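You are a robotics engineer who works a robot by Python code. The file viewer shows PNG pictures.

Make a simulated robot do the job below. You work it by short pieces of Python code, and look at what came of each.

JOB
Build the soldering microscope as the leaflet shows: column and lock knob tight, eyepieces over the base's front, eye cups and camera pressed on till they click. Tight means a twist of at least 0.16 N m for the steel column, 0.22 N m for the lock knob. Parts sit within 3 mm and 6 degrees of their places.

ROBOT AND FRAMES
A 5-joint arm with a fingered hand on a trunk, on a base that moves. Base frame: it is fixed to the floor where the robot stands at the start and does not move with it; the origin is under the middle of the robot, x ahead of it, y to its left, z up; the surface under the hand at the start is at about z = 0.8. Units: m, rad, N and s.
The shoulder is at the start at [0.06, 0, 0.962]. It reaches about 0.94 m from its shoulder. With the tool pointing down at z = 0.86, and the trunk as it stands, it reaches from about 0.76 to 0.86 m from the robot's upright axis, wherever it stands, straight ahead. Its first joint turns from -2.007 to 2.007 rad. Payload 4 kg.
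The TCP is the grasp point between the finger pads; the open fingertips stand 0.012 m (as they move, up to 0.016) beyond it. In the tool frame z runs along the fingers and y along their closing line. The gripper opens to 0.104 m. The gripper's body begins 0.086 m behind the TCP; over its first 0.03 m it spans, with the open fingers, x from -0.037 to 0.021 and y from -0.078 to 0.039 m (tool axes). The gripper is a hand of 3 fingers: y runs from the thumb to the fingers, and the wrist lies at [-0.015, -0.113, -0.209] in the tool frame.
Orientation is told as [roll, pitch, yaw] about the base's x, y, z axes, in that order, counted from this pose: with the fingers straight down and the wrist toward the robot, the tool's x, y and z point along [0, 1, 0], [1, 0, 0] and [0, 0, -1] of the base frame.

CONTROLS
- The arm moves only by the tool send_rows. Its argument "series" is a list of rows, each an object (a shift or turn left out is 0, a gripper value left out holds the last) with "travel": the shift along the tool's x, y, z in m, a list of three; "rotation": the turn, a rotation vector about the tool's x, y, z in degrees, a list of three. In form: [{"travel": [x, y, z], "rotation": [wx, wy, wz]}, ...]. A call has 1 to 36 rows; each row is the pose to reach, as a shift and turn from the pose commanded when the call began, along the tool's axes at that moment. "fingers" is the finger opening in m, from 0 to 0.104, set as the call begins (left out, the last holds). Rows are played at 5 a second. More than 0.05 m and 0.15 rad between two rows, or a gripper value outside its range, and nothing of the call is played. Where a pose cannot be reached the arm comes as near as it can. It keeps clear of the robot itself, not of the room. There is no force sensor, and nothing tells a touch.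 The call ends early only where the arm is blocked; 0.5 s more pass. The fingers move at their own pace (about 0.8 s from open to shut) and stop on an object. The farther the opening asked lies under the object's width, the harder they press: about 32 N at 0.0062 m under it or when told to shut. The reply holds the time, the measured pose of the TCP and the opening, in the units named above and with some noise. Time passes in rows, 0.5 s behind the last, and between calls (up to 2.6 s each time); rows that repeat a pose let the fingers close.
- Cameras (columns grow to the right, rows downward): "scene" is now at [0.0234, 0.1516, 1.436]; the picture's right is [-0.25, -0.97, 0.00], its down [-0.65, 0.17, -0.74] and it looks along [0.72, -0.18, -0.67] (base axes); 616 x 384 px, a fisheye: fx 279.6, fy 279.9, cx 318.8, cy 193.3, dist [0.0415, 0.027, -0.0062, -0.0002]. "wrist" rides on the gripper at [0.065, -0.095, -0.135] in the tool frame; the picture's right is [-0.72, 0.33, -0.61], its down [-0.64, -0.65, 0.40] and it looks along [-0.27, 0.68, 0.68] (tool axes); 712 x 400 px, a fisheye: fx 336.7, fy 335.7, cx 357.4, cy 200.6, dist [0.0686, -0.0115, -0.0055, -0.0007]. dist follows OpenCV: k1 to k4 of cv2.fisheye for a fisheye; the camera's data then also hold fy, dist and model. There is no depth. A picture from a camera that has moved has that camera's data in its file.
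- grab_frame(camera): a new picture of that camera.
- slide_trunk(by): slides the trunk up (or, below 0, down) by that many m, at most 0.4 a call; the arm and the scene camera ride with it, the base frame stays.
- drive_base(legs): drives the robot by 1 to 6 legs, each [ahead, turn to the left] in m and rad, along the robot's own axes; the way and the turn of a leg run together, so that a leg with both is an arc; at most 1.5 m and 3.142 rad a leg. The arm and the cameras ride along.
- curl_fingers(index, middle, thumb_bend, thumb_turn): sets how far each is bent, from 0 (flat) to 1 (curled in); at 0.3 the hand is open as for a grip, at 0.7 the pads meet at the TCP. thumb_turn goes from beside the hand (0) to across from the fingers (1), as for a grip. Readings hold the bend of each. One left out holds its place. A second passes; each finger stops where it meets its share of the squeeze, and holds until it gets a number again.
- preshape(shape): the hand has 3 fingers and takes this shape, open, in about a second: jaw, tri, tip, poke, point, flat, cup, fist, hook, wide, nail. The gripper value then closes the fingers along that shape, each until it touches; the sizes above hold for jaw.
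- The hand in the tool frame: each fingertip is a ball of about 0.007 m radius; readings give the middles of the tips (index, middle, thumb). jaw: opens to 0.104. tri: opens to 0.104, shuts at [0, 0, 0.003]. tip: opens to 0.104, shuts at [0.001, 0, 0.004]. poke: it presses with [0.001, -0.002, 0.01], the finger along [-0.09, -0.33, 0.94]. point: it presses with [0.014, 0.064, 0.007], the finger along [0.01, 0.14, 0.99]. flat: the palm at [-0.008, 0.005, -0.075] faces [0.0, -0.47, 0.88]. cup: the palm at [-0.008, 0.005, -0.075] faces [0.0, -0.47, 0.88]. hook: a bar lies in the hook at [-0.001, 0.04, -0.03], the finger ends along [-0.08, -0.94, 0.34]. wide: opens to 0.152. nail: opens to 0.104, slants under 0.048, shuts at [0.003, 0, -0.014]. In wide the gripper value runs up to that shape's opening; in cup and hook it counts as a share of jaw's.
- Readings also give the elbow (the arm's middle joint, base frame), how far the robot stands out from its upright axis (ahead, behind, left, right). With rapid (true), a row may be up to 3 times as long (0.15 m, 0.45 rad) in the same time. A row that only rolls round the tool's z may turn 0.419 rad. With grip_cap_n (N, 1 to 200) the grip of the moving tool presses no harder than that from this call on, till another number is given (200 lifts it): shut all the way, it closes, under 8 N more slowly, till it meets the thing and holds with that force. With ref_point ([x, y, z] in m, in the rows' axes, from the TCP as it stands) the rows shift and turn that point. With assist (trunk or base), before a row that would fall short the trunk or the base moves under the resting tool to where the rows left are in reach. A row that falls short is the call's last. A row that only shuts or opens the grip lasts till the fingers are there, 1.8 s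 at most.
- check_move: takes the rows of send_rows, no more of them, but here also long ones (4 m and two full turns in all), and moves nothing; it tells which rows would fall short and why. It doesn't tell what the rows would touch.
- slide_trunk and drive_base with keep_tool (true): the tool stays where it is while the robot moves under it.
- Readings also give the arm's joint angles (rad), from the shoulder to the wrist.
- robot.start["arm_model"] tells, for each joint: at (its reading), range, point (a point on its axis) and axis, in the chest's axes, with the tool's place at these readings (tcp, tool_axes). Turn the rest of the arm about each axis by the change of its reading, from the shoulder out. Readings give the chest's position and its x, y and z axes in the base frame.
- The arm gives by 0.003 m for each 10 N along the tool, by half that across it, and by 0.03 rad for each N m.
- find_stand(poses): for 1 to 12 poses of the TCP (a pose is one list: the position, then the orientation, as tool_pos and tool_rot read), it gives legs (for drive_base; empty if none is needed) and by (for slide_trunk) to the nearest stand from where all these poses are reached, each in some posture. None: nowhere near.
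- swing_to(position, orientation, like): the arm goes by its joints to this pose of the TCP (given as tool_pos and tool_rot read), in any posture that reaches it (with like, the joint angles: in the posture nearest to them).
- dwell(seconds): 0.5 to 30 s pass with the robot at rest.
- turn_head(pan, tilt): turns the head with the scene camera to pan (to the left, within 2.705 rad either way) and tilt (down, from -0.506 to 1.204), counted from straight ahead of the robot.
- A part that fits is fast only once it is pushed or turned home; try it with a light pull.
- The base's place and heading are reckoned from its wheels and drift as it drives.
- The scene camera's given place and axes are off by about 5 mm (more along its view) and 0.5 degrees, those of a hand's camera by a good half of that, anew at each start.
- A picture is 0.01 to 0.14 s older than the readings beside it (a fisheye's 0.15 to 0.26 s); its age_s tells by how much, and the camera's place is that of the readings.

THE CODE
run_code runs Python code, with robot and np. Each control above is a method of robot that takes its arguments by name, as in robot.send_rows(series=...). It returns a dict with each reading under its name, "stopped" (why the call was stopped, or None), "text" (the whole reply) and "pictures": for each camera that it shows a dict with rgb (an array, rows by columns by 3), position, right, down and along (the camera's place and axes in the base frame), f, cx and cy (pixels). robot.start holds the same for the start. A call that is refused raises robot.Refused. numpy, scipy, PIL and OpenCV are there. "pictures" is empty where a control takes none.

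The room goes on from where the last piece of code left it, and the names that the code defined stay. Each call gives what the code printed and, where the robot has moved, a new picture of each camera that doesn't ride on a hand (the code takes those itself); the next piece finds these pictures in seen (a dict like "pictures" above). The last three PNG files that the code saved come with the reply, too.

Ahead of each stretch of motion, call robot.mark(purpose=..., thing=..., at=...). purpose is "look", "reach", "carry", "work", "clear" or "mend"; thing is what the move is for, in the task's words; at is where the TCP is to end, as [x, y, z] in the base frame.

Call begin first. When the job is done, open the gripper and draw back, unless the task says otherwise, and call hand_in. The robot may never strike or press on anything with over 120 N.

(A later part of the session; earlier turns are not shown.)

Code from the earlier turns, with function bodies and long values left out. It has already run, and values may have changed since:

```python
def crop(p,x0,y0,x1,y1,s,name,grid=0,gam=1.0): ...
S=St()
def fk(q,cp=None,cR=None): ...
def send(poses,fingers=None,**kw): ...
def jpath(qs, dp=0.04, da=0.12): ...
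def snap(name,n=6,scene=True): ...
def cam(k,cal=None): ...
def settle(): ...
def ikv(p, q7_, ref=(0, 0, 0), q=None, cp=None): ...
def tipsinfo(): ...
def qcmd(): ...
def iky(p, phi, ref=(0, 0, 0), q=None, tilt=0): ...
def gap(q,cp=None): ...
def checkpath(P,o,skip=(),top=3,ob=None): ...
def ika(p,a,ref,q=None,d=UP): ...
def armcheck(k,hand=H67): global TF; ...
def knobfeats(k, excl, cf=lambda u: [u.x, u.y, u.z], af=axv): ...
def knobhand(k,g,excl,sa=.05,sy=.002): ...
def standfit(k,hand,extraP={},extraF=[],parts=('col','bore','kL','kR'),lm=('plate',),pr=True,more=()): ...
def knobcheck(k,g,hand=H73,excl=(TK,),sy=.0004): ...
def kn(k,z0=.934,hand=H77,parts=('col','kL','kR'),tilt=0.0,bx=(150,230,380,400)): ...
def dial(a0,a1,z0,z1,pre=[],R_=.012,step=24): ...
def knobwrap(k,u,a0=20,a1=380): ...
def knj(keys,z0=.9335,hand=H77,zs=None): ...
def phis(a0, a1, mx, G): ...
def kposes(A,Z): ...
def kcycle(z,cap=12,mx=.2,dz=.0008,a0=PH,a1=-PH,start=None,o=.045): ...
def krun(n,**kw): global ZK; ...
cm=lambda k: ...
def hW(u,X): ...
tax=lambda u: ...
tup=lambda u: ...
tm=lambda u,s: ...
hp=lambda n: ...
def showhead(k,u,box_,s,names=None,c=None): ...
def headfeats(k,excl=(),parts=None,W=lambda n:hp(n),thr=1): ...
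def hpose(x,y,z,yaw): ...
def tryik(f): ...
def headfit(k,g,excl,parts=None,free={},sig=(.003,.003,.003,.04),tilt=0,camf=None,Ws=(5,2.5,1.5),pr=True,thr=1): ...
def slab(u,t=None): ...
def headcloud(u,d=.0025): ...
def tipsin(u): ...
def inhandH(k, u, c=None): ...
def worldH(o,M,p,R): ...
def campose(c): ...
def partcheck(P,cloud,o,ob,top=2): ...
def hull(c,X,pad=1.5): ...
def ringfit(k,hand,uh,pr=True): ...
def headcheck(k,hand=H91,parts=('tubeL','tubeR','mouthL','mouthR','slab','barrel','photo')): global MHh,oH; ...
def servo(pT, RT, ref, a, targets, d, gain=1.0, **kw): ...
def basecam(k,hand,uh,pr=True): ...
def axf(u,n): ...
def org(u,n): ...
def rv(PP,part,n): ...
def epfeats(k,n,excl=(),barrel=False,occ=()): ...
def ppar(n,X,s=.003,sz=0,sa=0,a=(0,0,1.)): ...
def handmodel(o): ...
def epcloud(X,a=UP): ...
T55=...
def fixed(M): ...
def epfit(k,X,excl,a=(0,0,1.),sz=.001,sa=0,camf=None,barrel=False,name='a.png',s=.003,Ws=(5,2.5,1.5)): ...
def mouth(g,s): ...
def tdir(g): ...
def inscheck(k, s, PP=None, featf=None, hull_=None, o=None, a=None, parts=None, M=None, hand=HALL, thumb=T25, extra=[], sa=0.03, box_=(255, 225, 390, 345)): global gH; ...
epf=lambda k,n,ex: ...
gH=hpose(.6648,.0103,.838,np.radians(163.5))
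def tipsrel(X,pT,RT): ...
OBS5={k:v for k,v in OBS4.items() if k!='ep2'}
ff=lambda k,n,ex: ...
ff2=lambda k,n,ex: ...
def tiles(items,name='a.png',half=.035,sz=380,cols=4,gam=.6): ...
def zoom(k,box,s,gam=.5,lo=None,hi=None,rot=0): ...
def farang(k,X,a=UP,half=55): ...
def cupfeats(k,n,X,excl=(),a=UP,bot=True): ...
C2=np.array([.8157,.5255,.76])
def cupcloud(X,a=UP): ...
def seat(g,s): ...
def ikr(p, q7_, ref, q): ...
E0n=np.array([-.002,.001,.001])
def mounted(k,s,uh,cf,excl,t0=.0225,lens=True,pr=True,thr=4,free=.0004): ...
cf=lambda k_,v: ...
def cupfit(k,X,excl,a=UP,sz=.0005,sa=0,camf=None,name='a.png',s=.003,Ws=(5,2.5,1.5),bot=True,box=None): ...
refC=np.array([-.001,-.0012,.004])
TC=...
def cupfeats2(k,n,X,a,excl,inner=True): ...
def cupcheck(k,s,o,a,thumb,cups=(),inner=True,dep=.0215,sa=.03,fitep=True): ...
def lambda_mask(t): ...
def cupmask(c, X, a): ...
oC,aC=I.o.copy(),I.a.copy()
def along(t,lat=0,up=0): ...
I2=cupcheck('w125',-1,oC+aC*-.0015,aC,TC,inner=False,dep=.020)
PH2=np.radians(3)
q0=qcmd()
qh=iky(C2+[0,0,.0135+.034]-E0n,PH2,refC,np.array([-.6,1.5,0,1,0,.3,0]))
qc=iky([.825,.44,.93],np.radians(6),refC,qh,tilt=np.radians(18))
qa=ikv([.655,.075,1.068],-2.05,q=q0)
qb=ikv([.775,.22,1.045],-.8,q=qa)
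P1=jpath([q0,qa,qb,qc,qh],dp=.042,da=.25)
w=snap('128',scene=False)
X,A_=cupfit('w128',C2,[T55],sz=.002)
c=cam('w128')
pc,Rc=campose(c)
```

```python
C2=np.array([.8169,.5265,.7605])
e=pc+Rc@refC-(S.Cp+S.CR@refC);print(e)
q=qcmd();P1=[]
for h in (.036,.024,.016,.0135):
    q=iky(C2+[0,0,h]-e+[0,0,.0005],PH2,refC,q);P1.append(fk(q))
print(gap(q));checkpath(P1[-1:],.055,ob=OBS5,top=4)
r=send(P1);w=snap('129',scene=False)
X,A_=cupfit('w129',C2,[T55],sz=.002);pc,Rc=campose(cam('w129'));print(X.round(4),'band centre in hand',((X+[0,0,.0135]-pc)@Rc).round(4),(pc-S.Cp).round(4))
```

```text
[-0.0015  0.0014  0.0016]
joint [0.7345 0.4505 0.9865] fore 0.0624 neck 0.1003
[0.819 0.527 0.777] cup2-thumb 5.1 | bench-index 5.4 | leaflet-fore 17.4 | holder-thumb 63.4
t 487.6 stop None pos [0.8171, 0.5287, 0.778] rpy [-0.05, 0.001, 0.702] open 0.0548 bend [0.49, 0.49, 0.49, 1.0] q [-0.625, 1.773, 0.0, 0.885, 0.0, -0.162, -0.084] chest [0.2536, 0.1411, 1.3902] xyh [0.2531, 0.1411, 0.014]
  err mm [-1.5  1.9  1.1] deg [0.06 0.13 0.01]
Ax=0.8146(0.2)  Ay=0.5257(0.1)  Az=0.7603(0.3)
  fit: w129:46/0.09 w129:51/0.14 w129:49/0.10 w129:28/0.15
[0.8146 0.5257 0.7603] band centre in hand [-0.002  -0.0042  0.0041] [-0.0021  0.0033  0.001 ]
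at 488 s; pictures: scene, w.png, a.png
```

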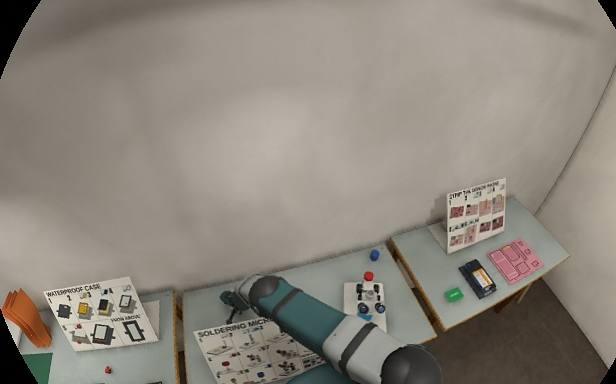

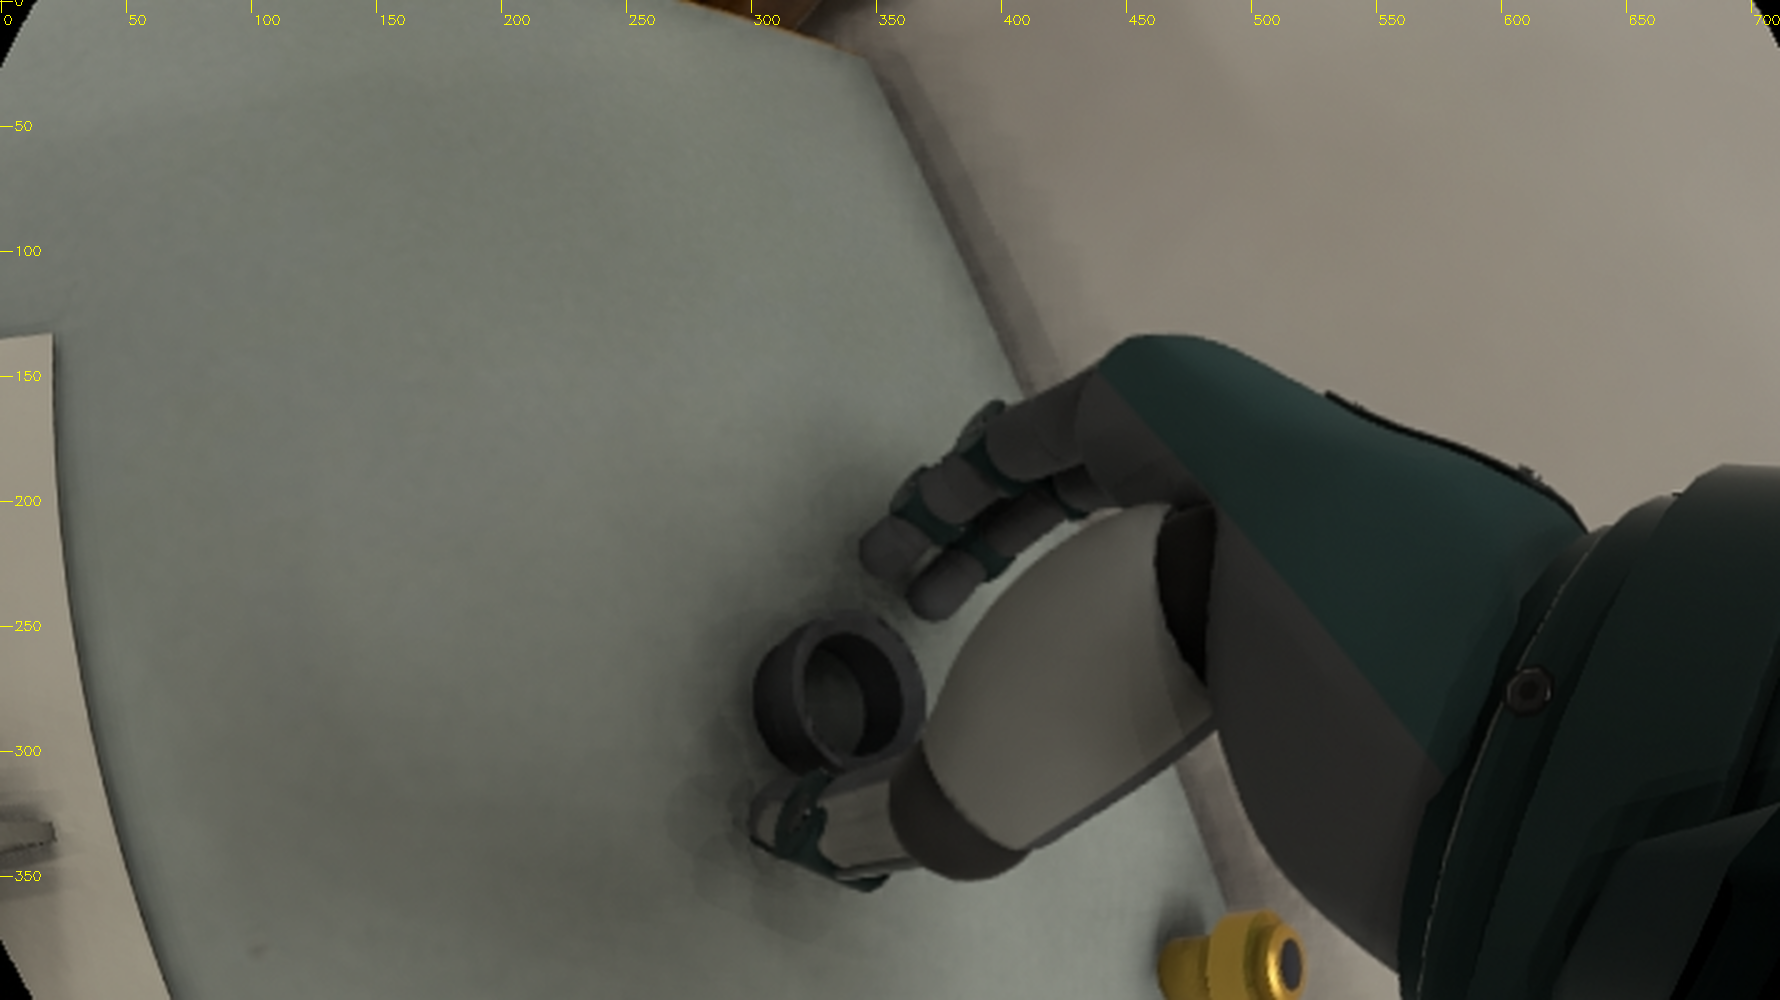

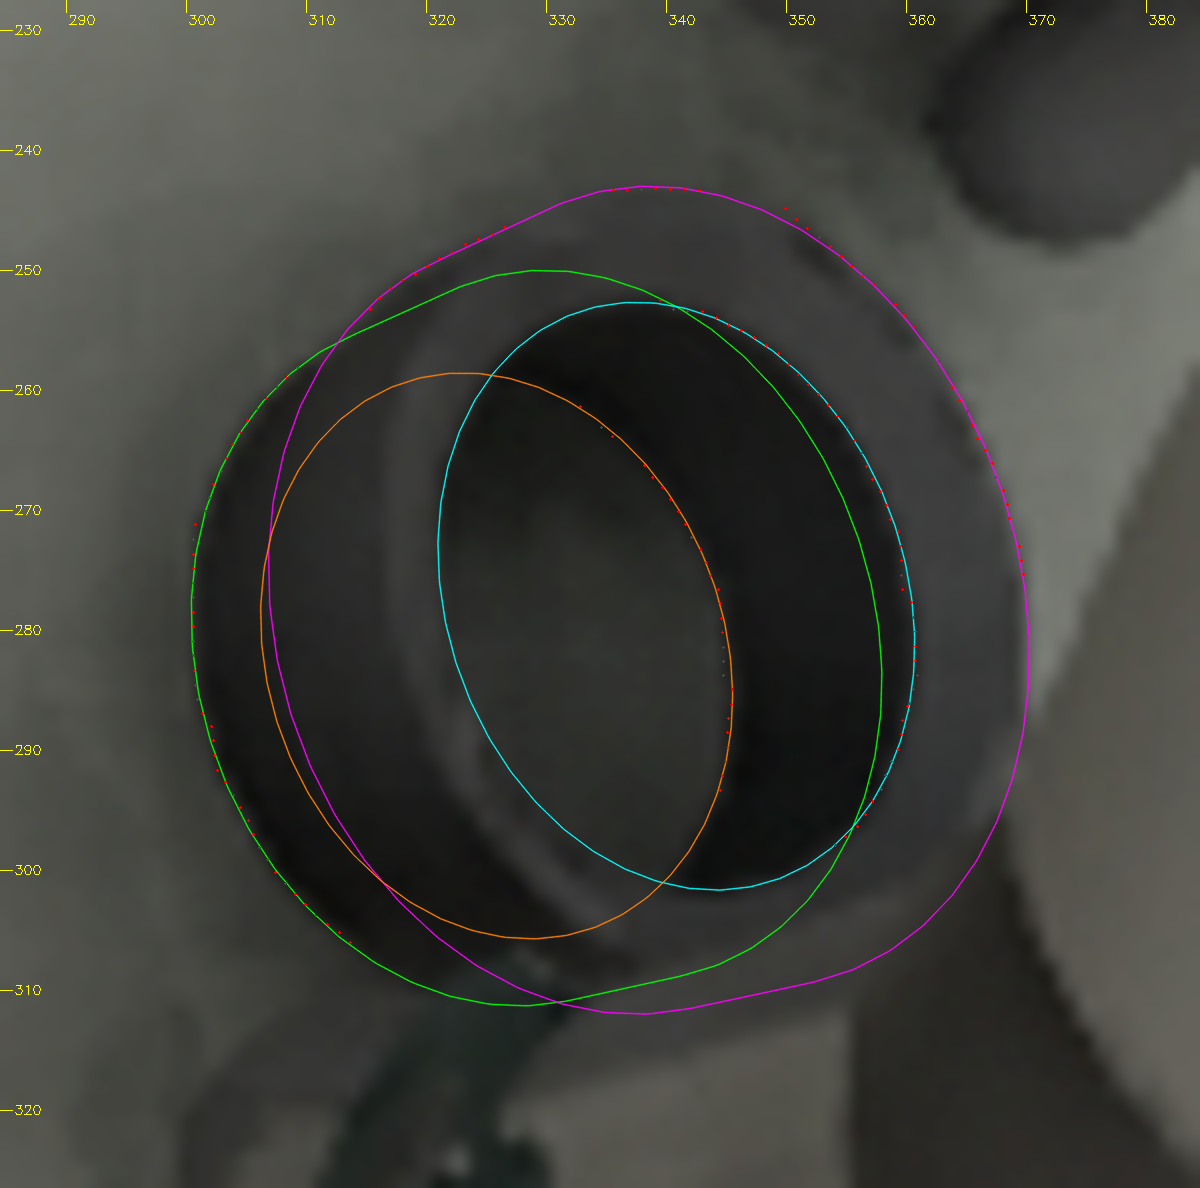

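```python
X0=S.Cp+S.CR@refC+S.CR@[-.001,-.0012,0];q=iky(X0,PH2,refC,qcmd())
r=send([fk(q)]*3,fingers=0,grip_cap_n=6);tipsinfo()
if r['stopped'] is None and .02<r.get('opening',r.get('fingers',.028))<.036:
    robot.mark(purpose='carry',thing='eye cup 2',at=[float(x) for x in seat(gH,1)-tdir(gH)*.0175])
    P1=[]
    for h in (.003,.012,.026,.04):
        q=iky(X0+np.array([.1,-.05,1])*h,PH2,refC,q);P1.append(fk(q))
    r=send(P1,grip_cap_n=9);w=snap('130',scene=False);tipsinfo()
    pc,Rc=campose(cam('w130'));aC=np.array([.05,0,.999]);oC=np.array([-.001,-.003,.0035])+aC*.0135
    X,A_=cupfit('w130',pc+Rc@oC,[TC],a=-(Rc@aC),sz=.002,sa=.06);oC=(X-pc)@Rc;aC=-A_@Rc;print(oC.round(4),aC.round(3))
print(r.keys())
```

```text
t 488.7 stop None pos [0.817, 0.5273, 0.7771] rpy [-0.05, 0.001, 0.7] open 0.0321 bend [0.58, 0.59, 0.56, 1.0] q [-0.623, 1.772, 0.0, 0.894, 0.0, -0.169, -0.084] chest [0.2536, 0.1411, 1.3902] xyh [0.2531, 0.1411, 0.014]
  err mm [-1.3  2.   0.2] deg [0.06 0.13 0.  ]
t 488.7 bend [0.58, 0.59, 0.56, 1.0] open 0.0321 tips [[0.0057, 0.0224, 0.0037], [-0.0116, 0.0214, 0.0031], [-0.0006, -0.026, 0.0031]] h [ 0.0157  0.0152 -0.0226] v [ 0.0164  0.0154 -0.0132]
t 490.1 stop None pos [0.8206, 0.5264, 0.8173] rpy [-0.048, 0.0, 0.696] open 0.0297 bend [0.59, 0.6, 0.57, 1.0] q [-0.618, 1.634, 0.0, 1.063, 0.0, -0.201, -0.082] chest [0.2537, 0.1412, 1.3902] xyh [0.2531, 0.1411, 0.014]
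  err mm [-1.7  3.1  0.4] deg [0.19 0.15 0.14]
t 490.1 bend [0.59, 0.6, 0.57, 1.0] open 0.0297 tips [[0.006, 0.0201, 0.0041], [-0.0116, 0.0197, 0.0042], [0.0001, -0.0238, 0.0031]] h [ 0.0136  0.0132 -0.0209] v [ 0.0154  0.0152 -0.0118]
Ax=0.8190(0.4)  Ay=0.5227(0.1)  Az=0.8010(0.4)  Aa=-0.0147(7.4)  Ab=0.0288(8.0)
  fit: w130:38/0.15 w130:28/0.09 w130:45/0.10 w130:32/0.12
[-0.0008 -0.0015  0.0162] [ 0.017 -0.005  1.   ]
dict_keys(['stopped', 'text', 't', 'tool_pos', 'tool_rot', 'opening', 'shape', 'bend', 'fingertips', 'joint angles', 'elbow', "joints allow a turn about the tool's z of", 'trunk travel left (down, up)', 'robot x, y, heading', 'stands out', 'chest position', 'chest axes', 'head pan, tilt', 'pictures'])
at 490 s; pictures: scene, w.png, a.png
```

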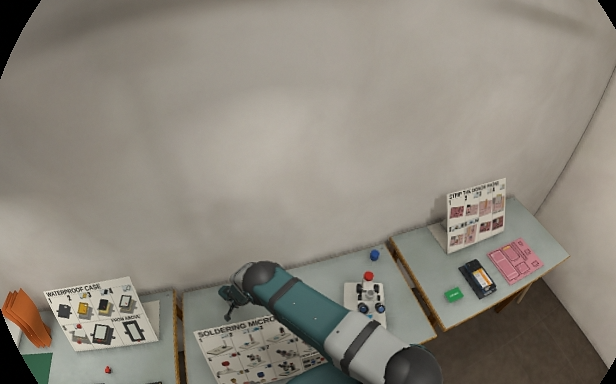

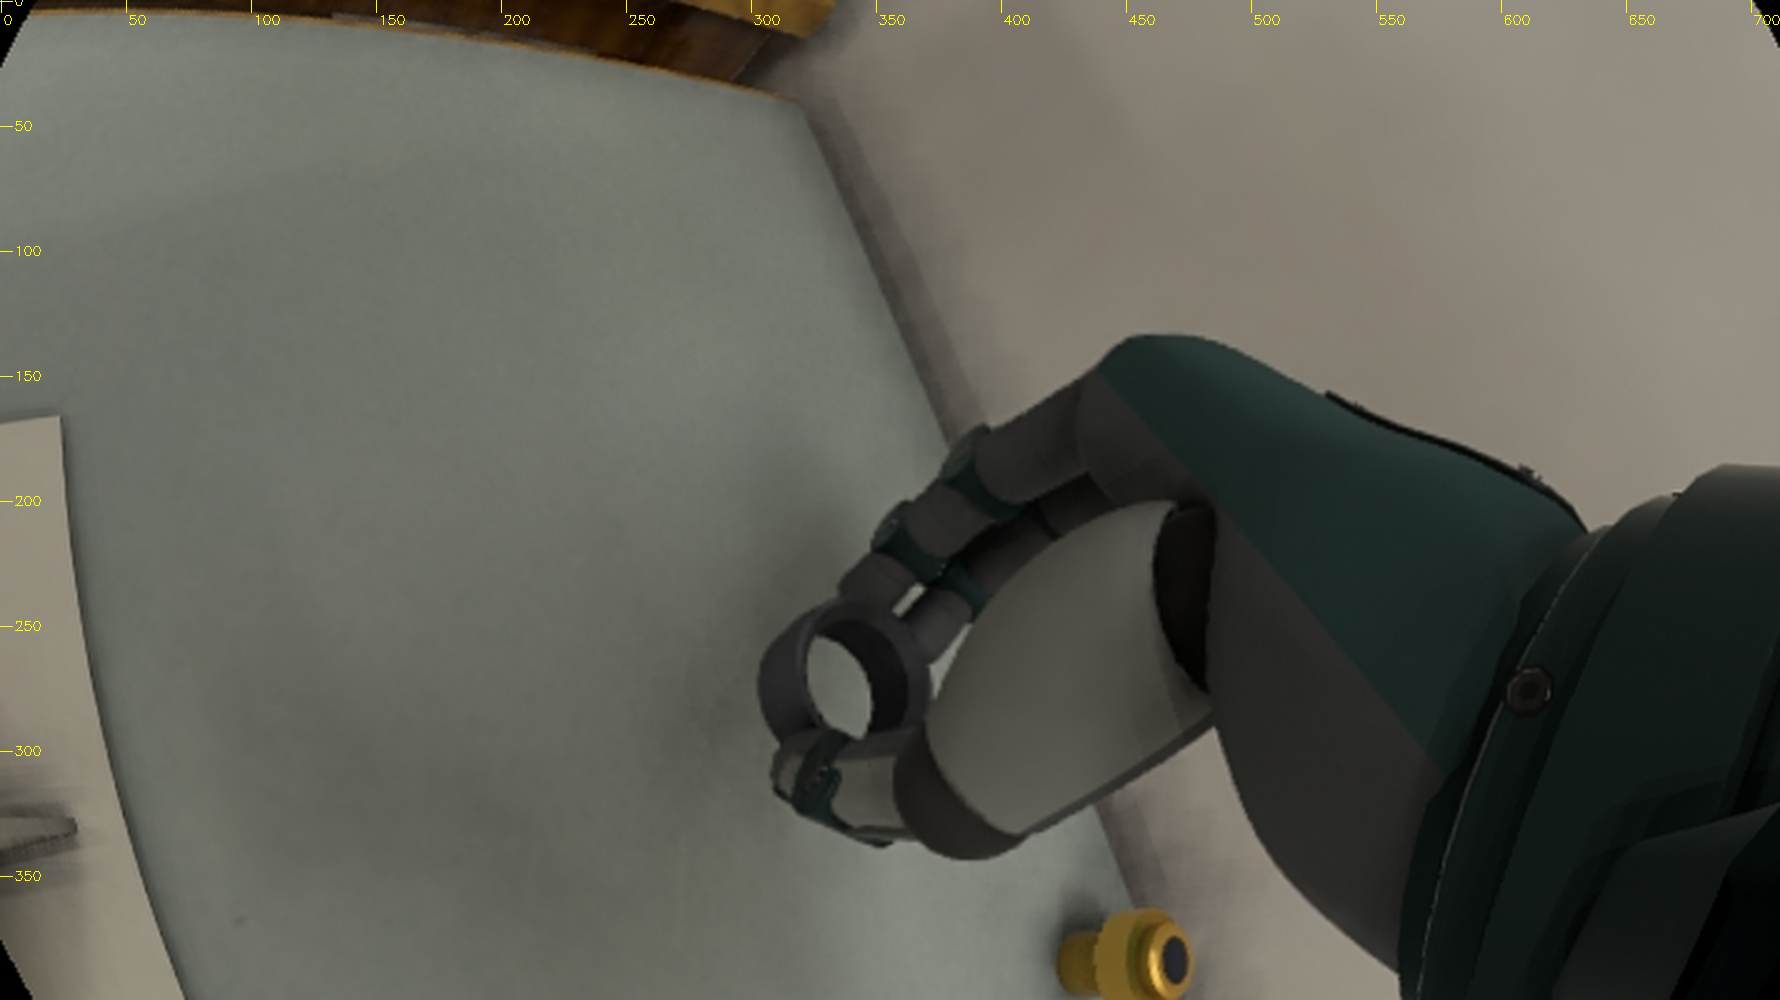

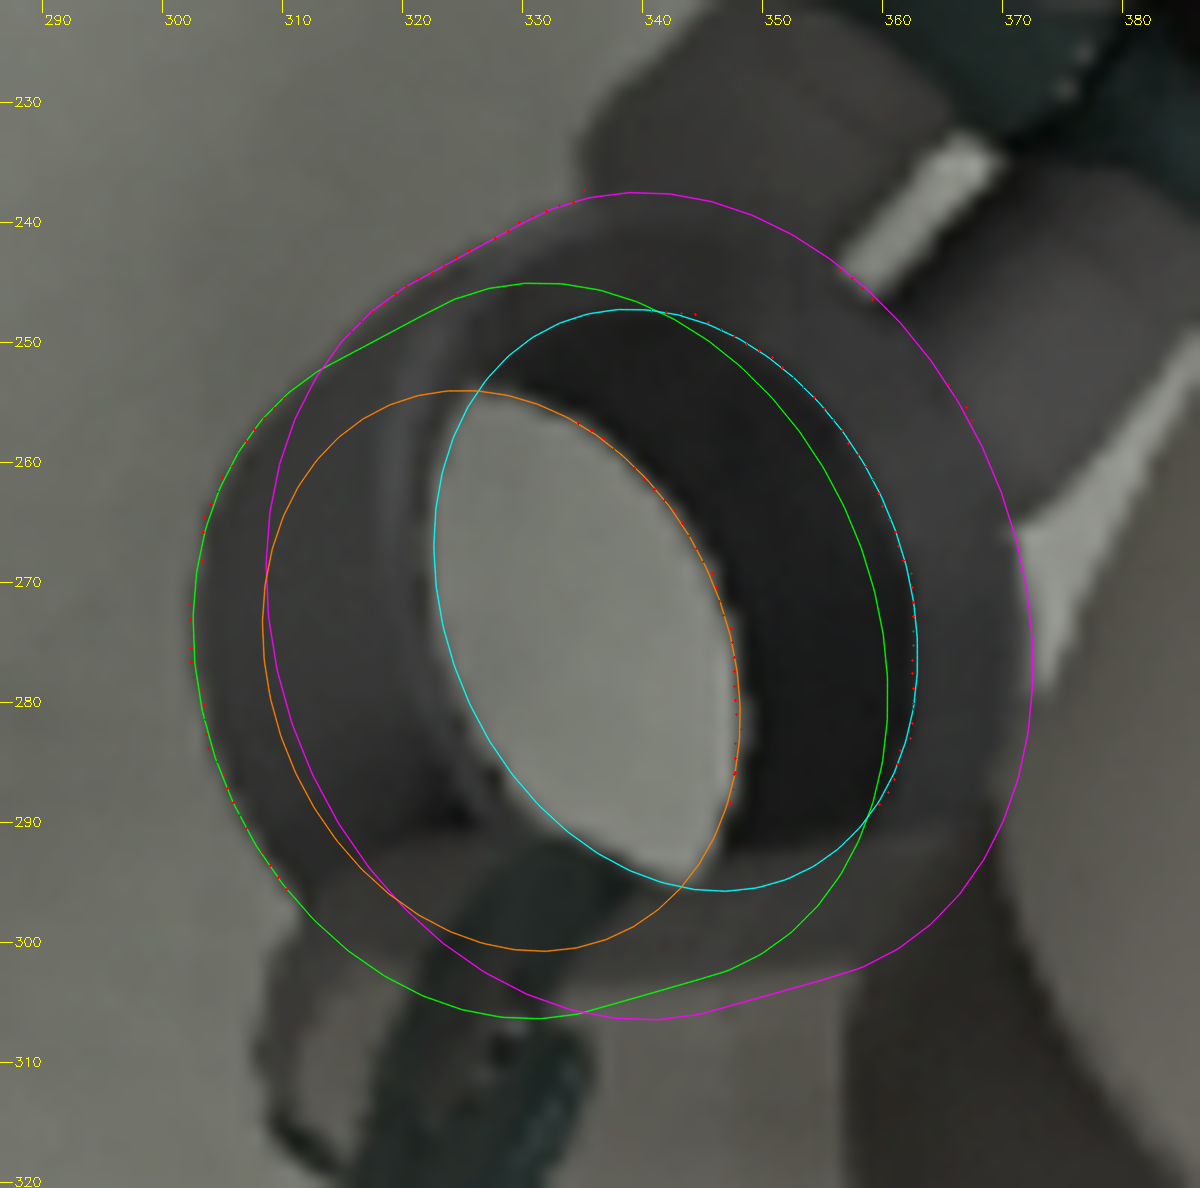

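```python
OBS5.pop('cup2',None)
d=tdir(gH);st=mouth(gH,1)-d*.0185+[.001,.0006,0]
q0=qcmd();E0r=np.array([-.003,.002,0])
qf=ika(st-d*.017-E0r,aC,oC,np.array([.5,1,0,2.3,0,-.2,2.8]),d)
qe=ika(st-d*.045-E0r,aC,oC,qf,d)
qa=iky([.825,.44,.93],np.radians(0),refC,q0,tilt=np.radians(18))
qb=ikv([.775,.25,1.02],.5,q=qa)
qc=ikv([.69,.10,1.075],1.7,q=qb)
for q in (qa,qb,qc,qe,qf): print(q.round(3),fk(q)[0].round(3),gap(q))
P1=jpath([q0,qa,qb,qc,qe,qf],dp=.04,da=.25);print(len(P1))
partcheck(P1,cupcloud(oC,-aC),.035,OBS5,top=2)
```

```text
[-0.492  1.28   0.     1.319  0.     0.211 -0.026] [0.827 0.442 0.933] joint [0.7958 0.409  1.1675] fore 0.2082 neck 0.1882
[-0.152  0.964  0.     1.699  0.     0.479  0.5  ] [0.775 0.25  1.02 ] joint [0.8034 0.2243 1.2553] fore 0.2734 neck 0.2176
[0.213 0.627 0.    2.251 0.    0.263 1.7  ] [0.69  0.1   1.075] joint [0.6645 0.0714 1.3103] fore 0.3115 neck 0.2488
[ 0.477  0.783  0.     2.462  0.    -0.062  2.948] [0.573 0.003 1.011] joint [0.5522 0.0229 1.2478] fore 0.3013 neck 0.2541
[ 0.467  0.866  0.     2.381  0.    -0.065  2.958] [ 0.589 -0.001  0.988] joint [0.5676 0.0184 1.2249] fore 0.2821 neck 0.2377
24
[0.826 0.517 0.835] part: holder 100.0 adapter 111.3 low 0.818 | hand: bench-index 62.2 | leaflet-fore 63.5
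[0.829 0.499 0.869] part: adapter 107.5 holder 108.6 low 0.851 | hand: wall-middle 66.5 | leaflet-cam 71.0
[0.83  0.476 0.901] part: adapter 114.4 holder 124.0 low 0.881 | hand: wall-palm 63.9 | leaflet-cam 87.3
[0.827 0.449 0.928] part: adapter 128.2 holder 142.6 low 0.908 | hand: wall-palm 61.1 | leaflet-cam 108.7
[0.822 0.417 0.95 ] part: adapter 145.0 holder 158.2 low 0.929 | hand: wall-palm 61.4 | leaflet-cam 128.4
[0.816 0.383 0.967] part: leaflet 155.3 adapter 164.4 low 0.945 | hand: wall-palm 63.8 | leaflet-thumb 135.1
[0.807 0.348 0.981] part: leaflet 139.8 holder 187.1 low 0.959 | hand: wall-palm 69.1 | leaflet-thumb 124.9
[0.797 0.313 0.994] part: leaflet 123.4 holder 206.0 low 0.972 | hand: wall-palm 78.0 | leaflet-thumb 114.7
[0.785 0.278 1.008] part: leaflet 107.0 holder 228.6 low 0.986 | hand: wall-palm 91.3 | leaflet-thumb 101.1
[0.773 0.244 1.023] part: leaflet 91.1 cupL 208.5 low 1.000 | hand: leaflet-thumb 89.4 | wall-palm 110.1
[0.76  0.215 1.039] part: leaflet 78.2 cupL 183.7 low 1.017 | hand: leaflet-thumb 82.4 | wall-palm 134.2
[0.748 0.189 1.054] part: leaflet 69.3 cupL 164.3 low 1.031 | hand: leaflet-thumb 78.5 | wall-cam 151.6
[0.735 0.167 1.065] part: leaflet 66.8 cupL 147.7 low 1.043 | hand: leaflet-thumb 77.8 | cupL-middle 139.4
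[0.722 0.146 1.073] part: leaflet 70.1 cupL 132.5 low 1.051 | hand: leaflet-thumb 81.3 | cupL-middle 120.6
[0.708 0.126 1.078] part: leaflet 76.9 cupL 117.1 low 1.055 | hand: leaflet-thumb 87.2 | cupL-middle 103.4
[0.694 0.106 1.077] part: leaflet 85.4 cupL 100.3 low 1.054 | hand: cupL-middle 86.3 | leaflet-thumb 94.7
[0.681 0.086 1.07 ] part: cupL 81.9 epL 92.3 low 1.048 | hand: cupL-middle 69.0 | epL-middle 80.4
[0.669 0.067 1.064] part: cupL 66.1 epL 76.9 low 1.041 | hand: cupL-middle 55.3 | epL-middle 67.6
[0.655 0.048 1.057] part: cupL 53.2 epL 64.7 low 1.034 | hand: cupL-middle 45.2 | epL-middle 58.2
[0.64  0.03  1.049] part: cupL 44.2 epL 56.3 low 1.027 | hand: cupL-middle 39.4 | epL-middle 52.8
[0.621 0.014 1.04 ] part: cupL 39.6 epR 47.6 low 1.018 | hand: cupL-middle 38.1 | epR-index 43.5
[0.597 0.003 1.028] part: epR 37.5 cupL 38.6 low 1.005 | hand: cupL-middle 41.4 | epR-index 41.9
[0.576 0.003 1.003] part: epR 28.9 cupL 31.6 low 0.981 | hand: epR-thumb 35.5 | cupL-middle 41.8
[ 0.589 -0.001  0.988] part: epR 9.6 cupL 26.5 low 0.966 | hand: epR-index 17.0 | cupL-middle 33.0
at 490 s; pictures: none, as the robot has not moved
```

```python
r=send(P1+[P1[-1]],rapid=True);w=snap('131',scene=False);tipsinfo()
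I=cupcheck('w131',1,oC,aC,TC,cups=(-1,))
```

```text
t 495.2 stop None pos [0.5855, 0.0017, 0.988] rpy [-0.008, 0.604, 2.867] open 0.0287 bend [0.59, 0.61, 0.58, 1.0] q [0.456, 0.862, 0.0, 2.393, 0.0, -0.073, 2.967] chest [0.254, 0.1409, 1.3902] xyh [0.2531, 0.1411, 0.014]
  err mm [-3.3  2.8 -0.2] deg [-0.04  0.09 -0.03]
t 495.2 bend [0.59, 0.61, 0.58, 1.0] open 0.0287 tips [[0.006, 0.0201, 0.0041], [-0.0116, 0.0197, 0.0042], [-0.0015, -0.025, 0.0028]] h [ 0.0136  0.0132 -0.0217] v [ 0.0154  0.0152 -0.0128]
hx=0.6690(0.3)  hy=0.0095(0.2)  hz=0.8313(0.3)  hyaw=2.8579(1.5)  hta=0.0020(2.3)  htb=0.0056(2.7)
  fit: w131:53/0.16 w131:71/0.16 w131:66/0.24 w131:101/0.30 w131:58/0.47 w131:28/0.23 w131:33/0.28
dep=0.0217(0.6)  ol=0.0001(0.2)  ou=-0.0004(0.3)
  fit: w131:41/0.27 w131:0/0.00 w131:28/0.07
Ax=0.5948(0.1)  Ay=-0.0002(0.2)  Az=0.9761(0.5)  Aa=-0.6492(8.3)  Ab=0.1837(6.6)
  fit: w131:37/0.18 w131:44/0.23 w131:47/0.14 w131:32/0.10 w131:28/0.15
in hand [-0.0008 -0.0018  0.0161] [0.01 0.01 1.  ] | cup foot off seat mm (left, up/back, in) [  1.2  -0.7 -25.9] axis deg [ 0.3 -0.6] head yaw 163.7 true-cmd [-4.5  2.9  0.1]
at 495 s; pictures: scene, w.png, b.png, a.png
```

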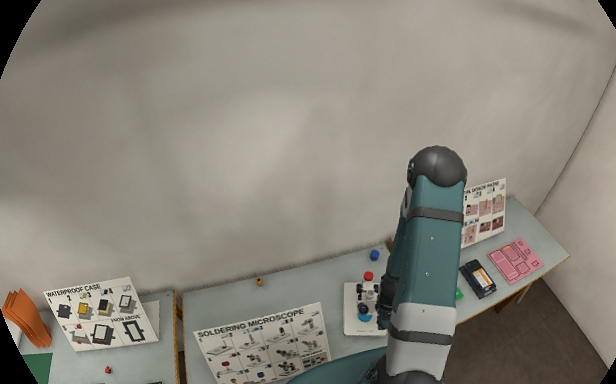

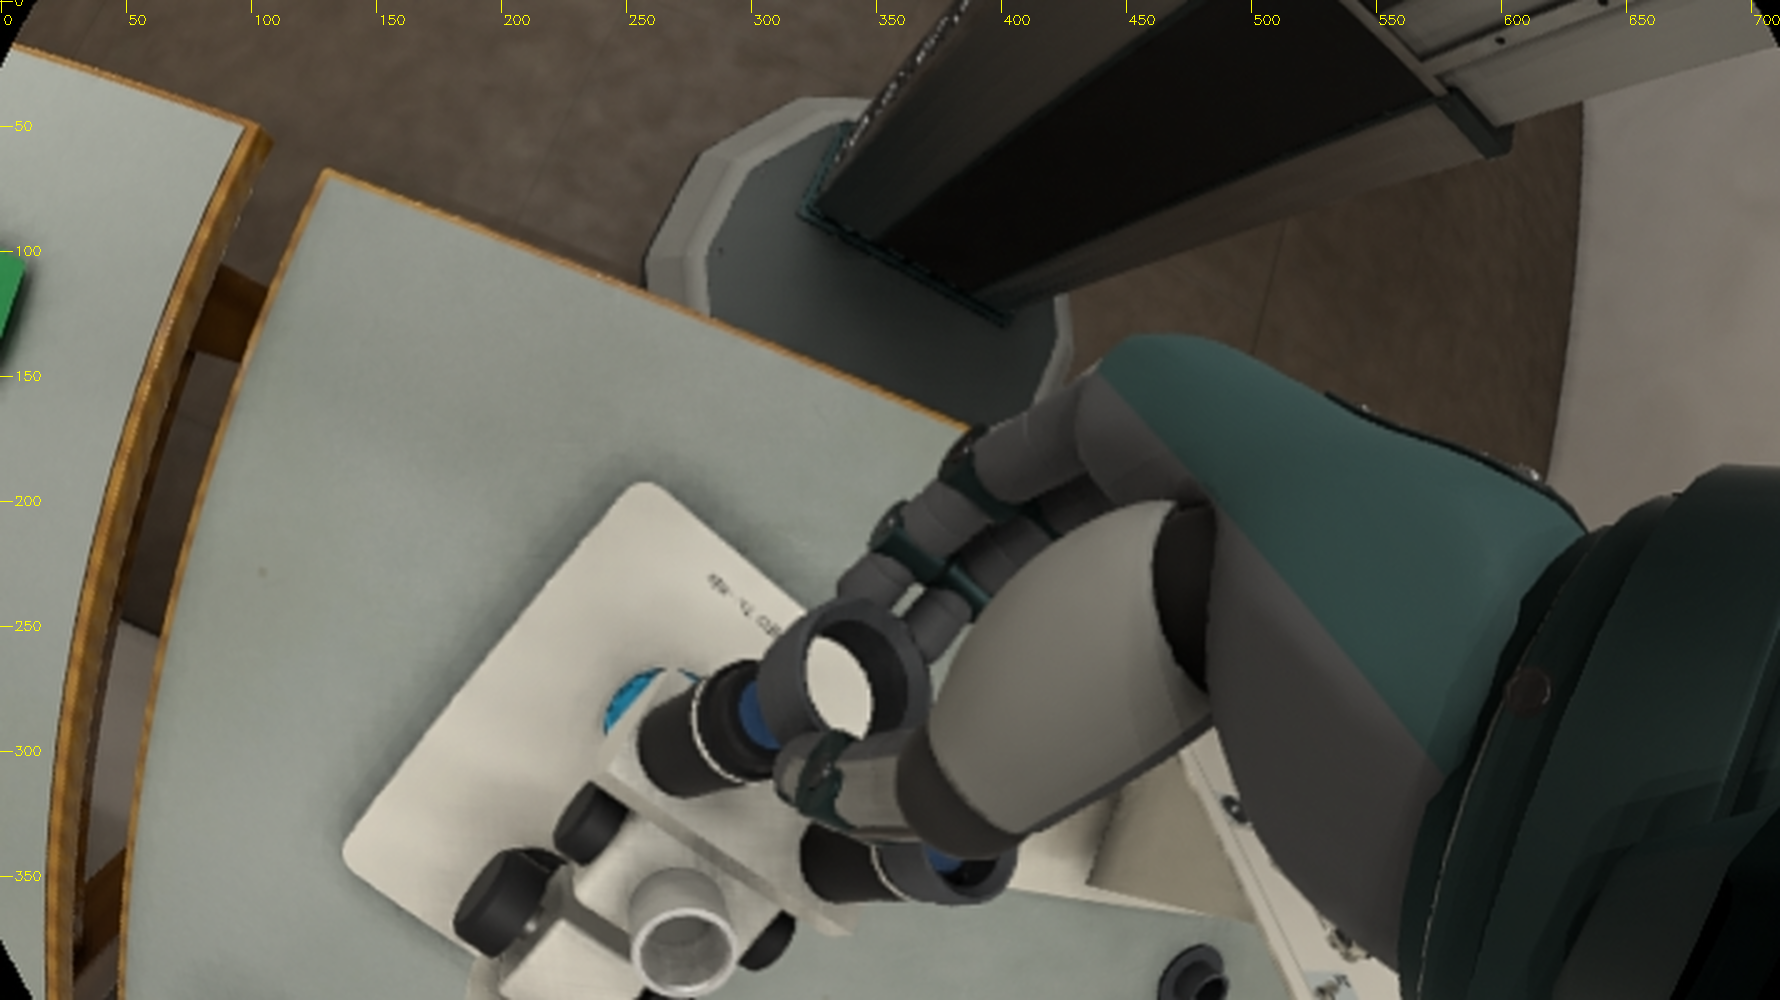

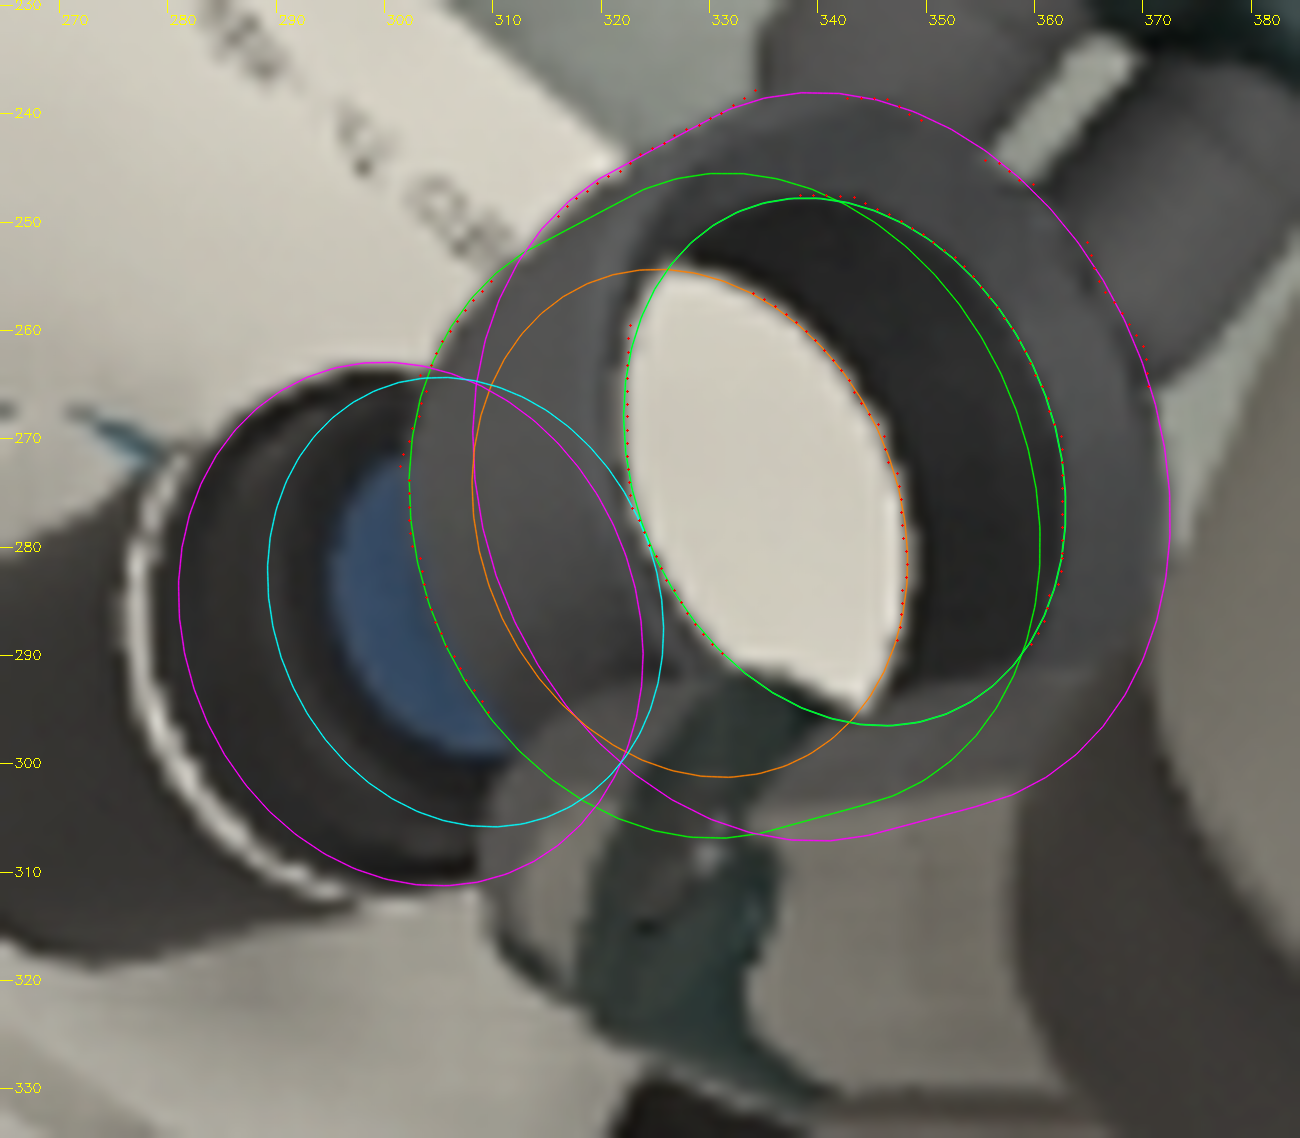

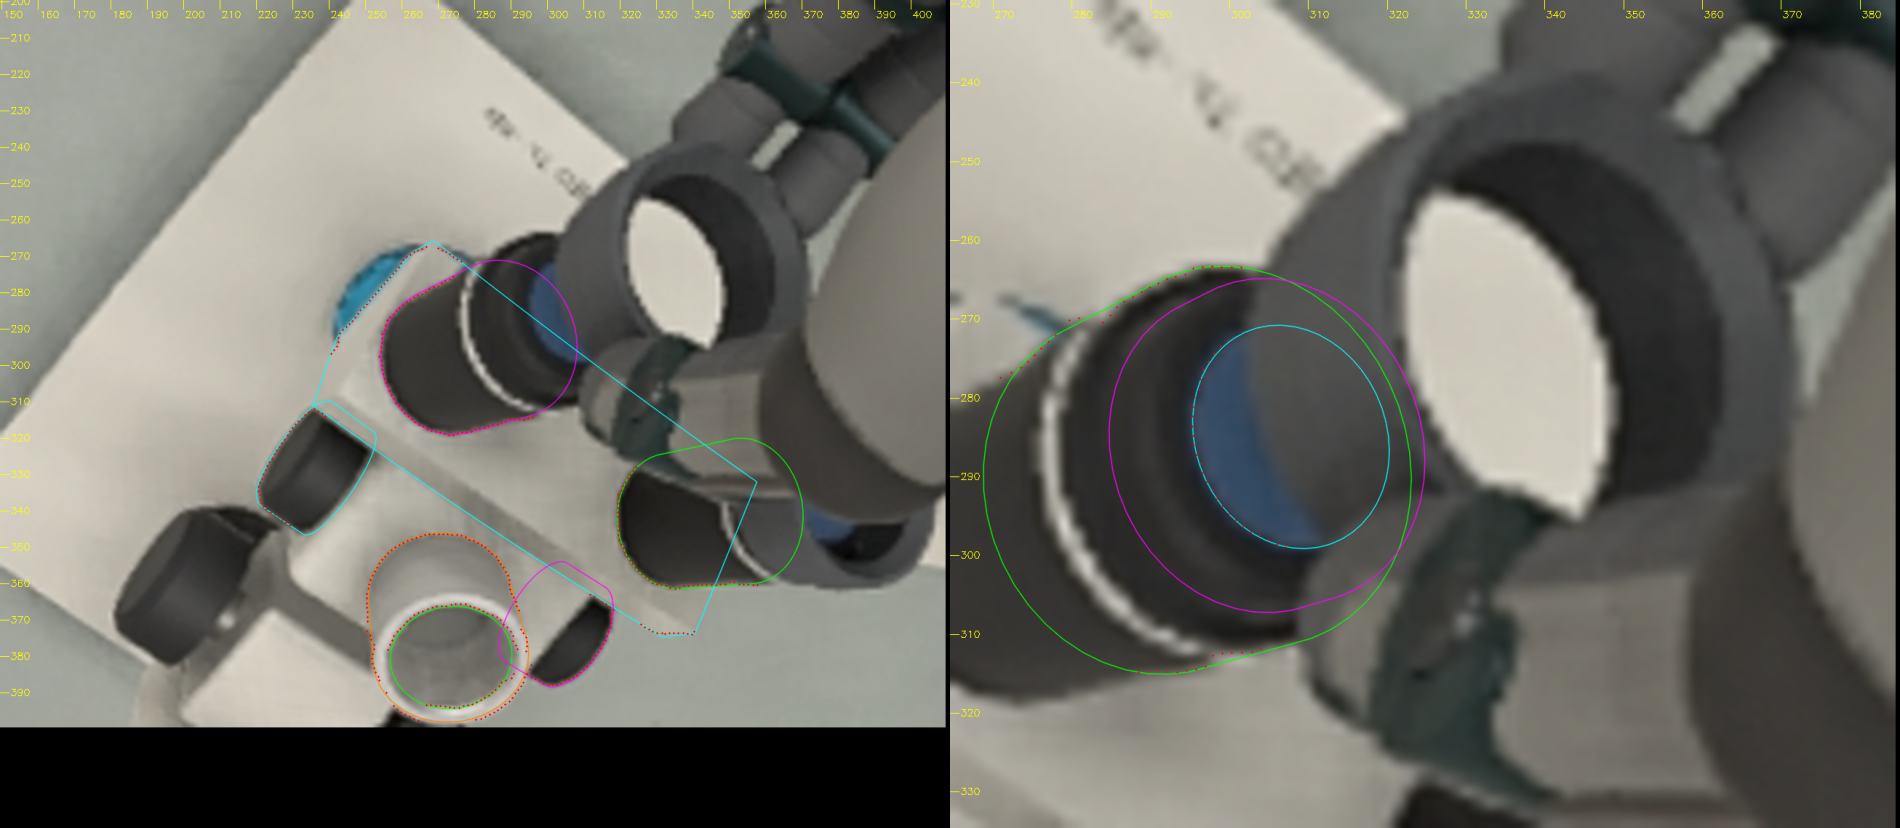

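```python
settle();w=snap('132',scene=False);tipsinfo();oC,aC=I.o.copy(),I.a.copy()
I=cupcheck('w132',1,oC,aC,TC,cups=(-1,))
```

```text
t 495.7 bend [0.59, 0.61, 0.58, 1.0] open 0.0282 tips [[0.006, 0.0201, 0.0041], [-0.0116, 0.0197, 0.0042], [0.0001, -0.025, 0.0027]] h [ 0.0136  0.0132 -0.0216] v [ 0.0154  0.0152 -0.0129]
hx=0.6658(0.3)  hy=0.0105(0.2)  hz=0.8377(0.3)  hyaw=2.8591(1.4)  hta=0.0007(2.2)  htb=0.0005(2.7)
  fit: w132:43/0.09 w132:61/0.14 w132:59/0.14 w132:111/0.36 w132:57/0.24 w132:29/0.17 w132:35/0.09
dep=0.0214(0.5)  ol=0.0000(0.2)  ou=-0.0000(0.3)
  fit: w132:36/0.25 w132:20/0.15 w132:8/0.62
Ax=0.5963(0.1)  Ay=-0.0005(0.2)  Az=0.9768(0.5)  Aa=-0.6480(9.7)  Ab=0.1719(7.4)
  fit: w132:36/0.14 w132:43/0.20 w132:47/0.14 w132:32/0.08 w132:26/0.73
in hand [-0.0007 -0.002   0.0159] [0.005 0.017 1.   ] | cup foot off seat mm (left, up/back, in) [  1.4   0.5 -17.9] axis deg [ 0.7 -1.1] head yaw 163.8 true-cmd [-3.   2.7  0.5]
at 496 s; pictures: scene, w.png, b.png, a.png
```

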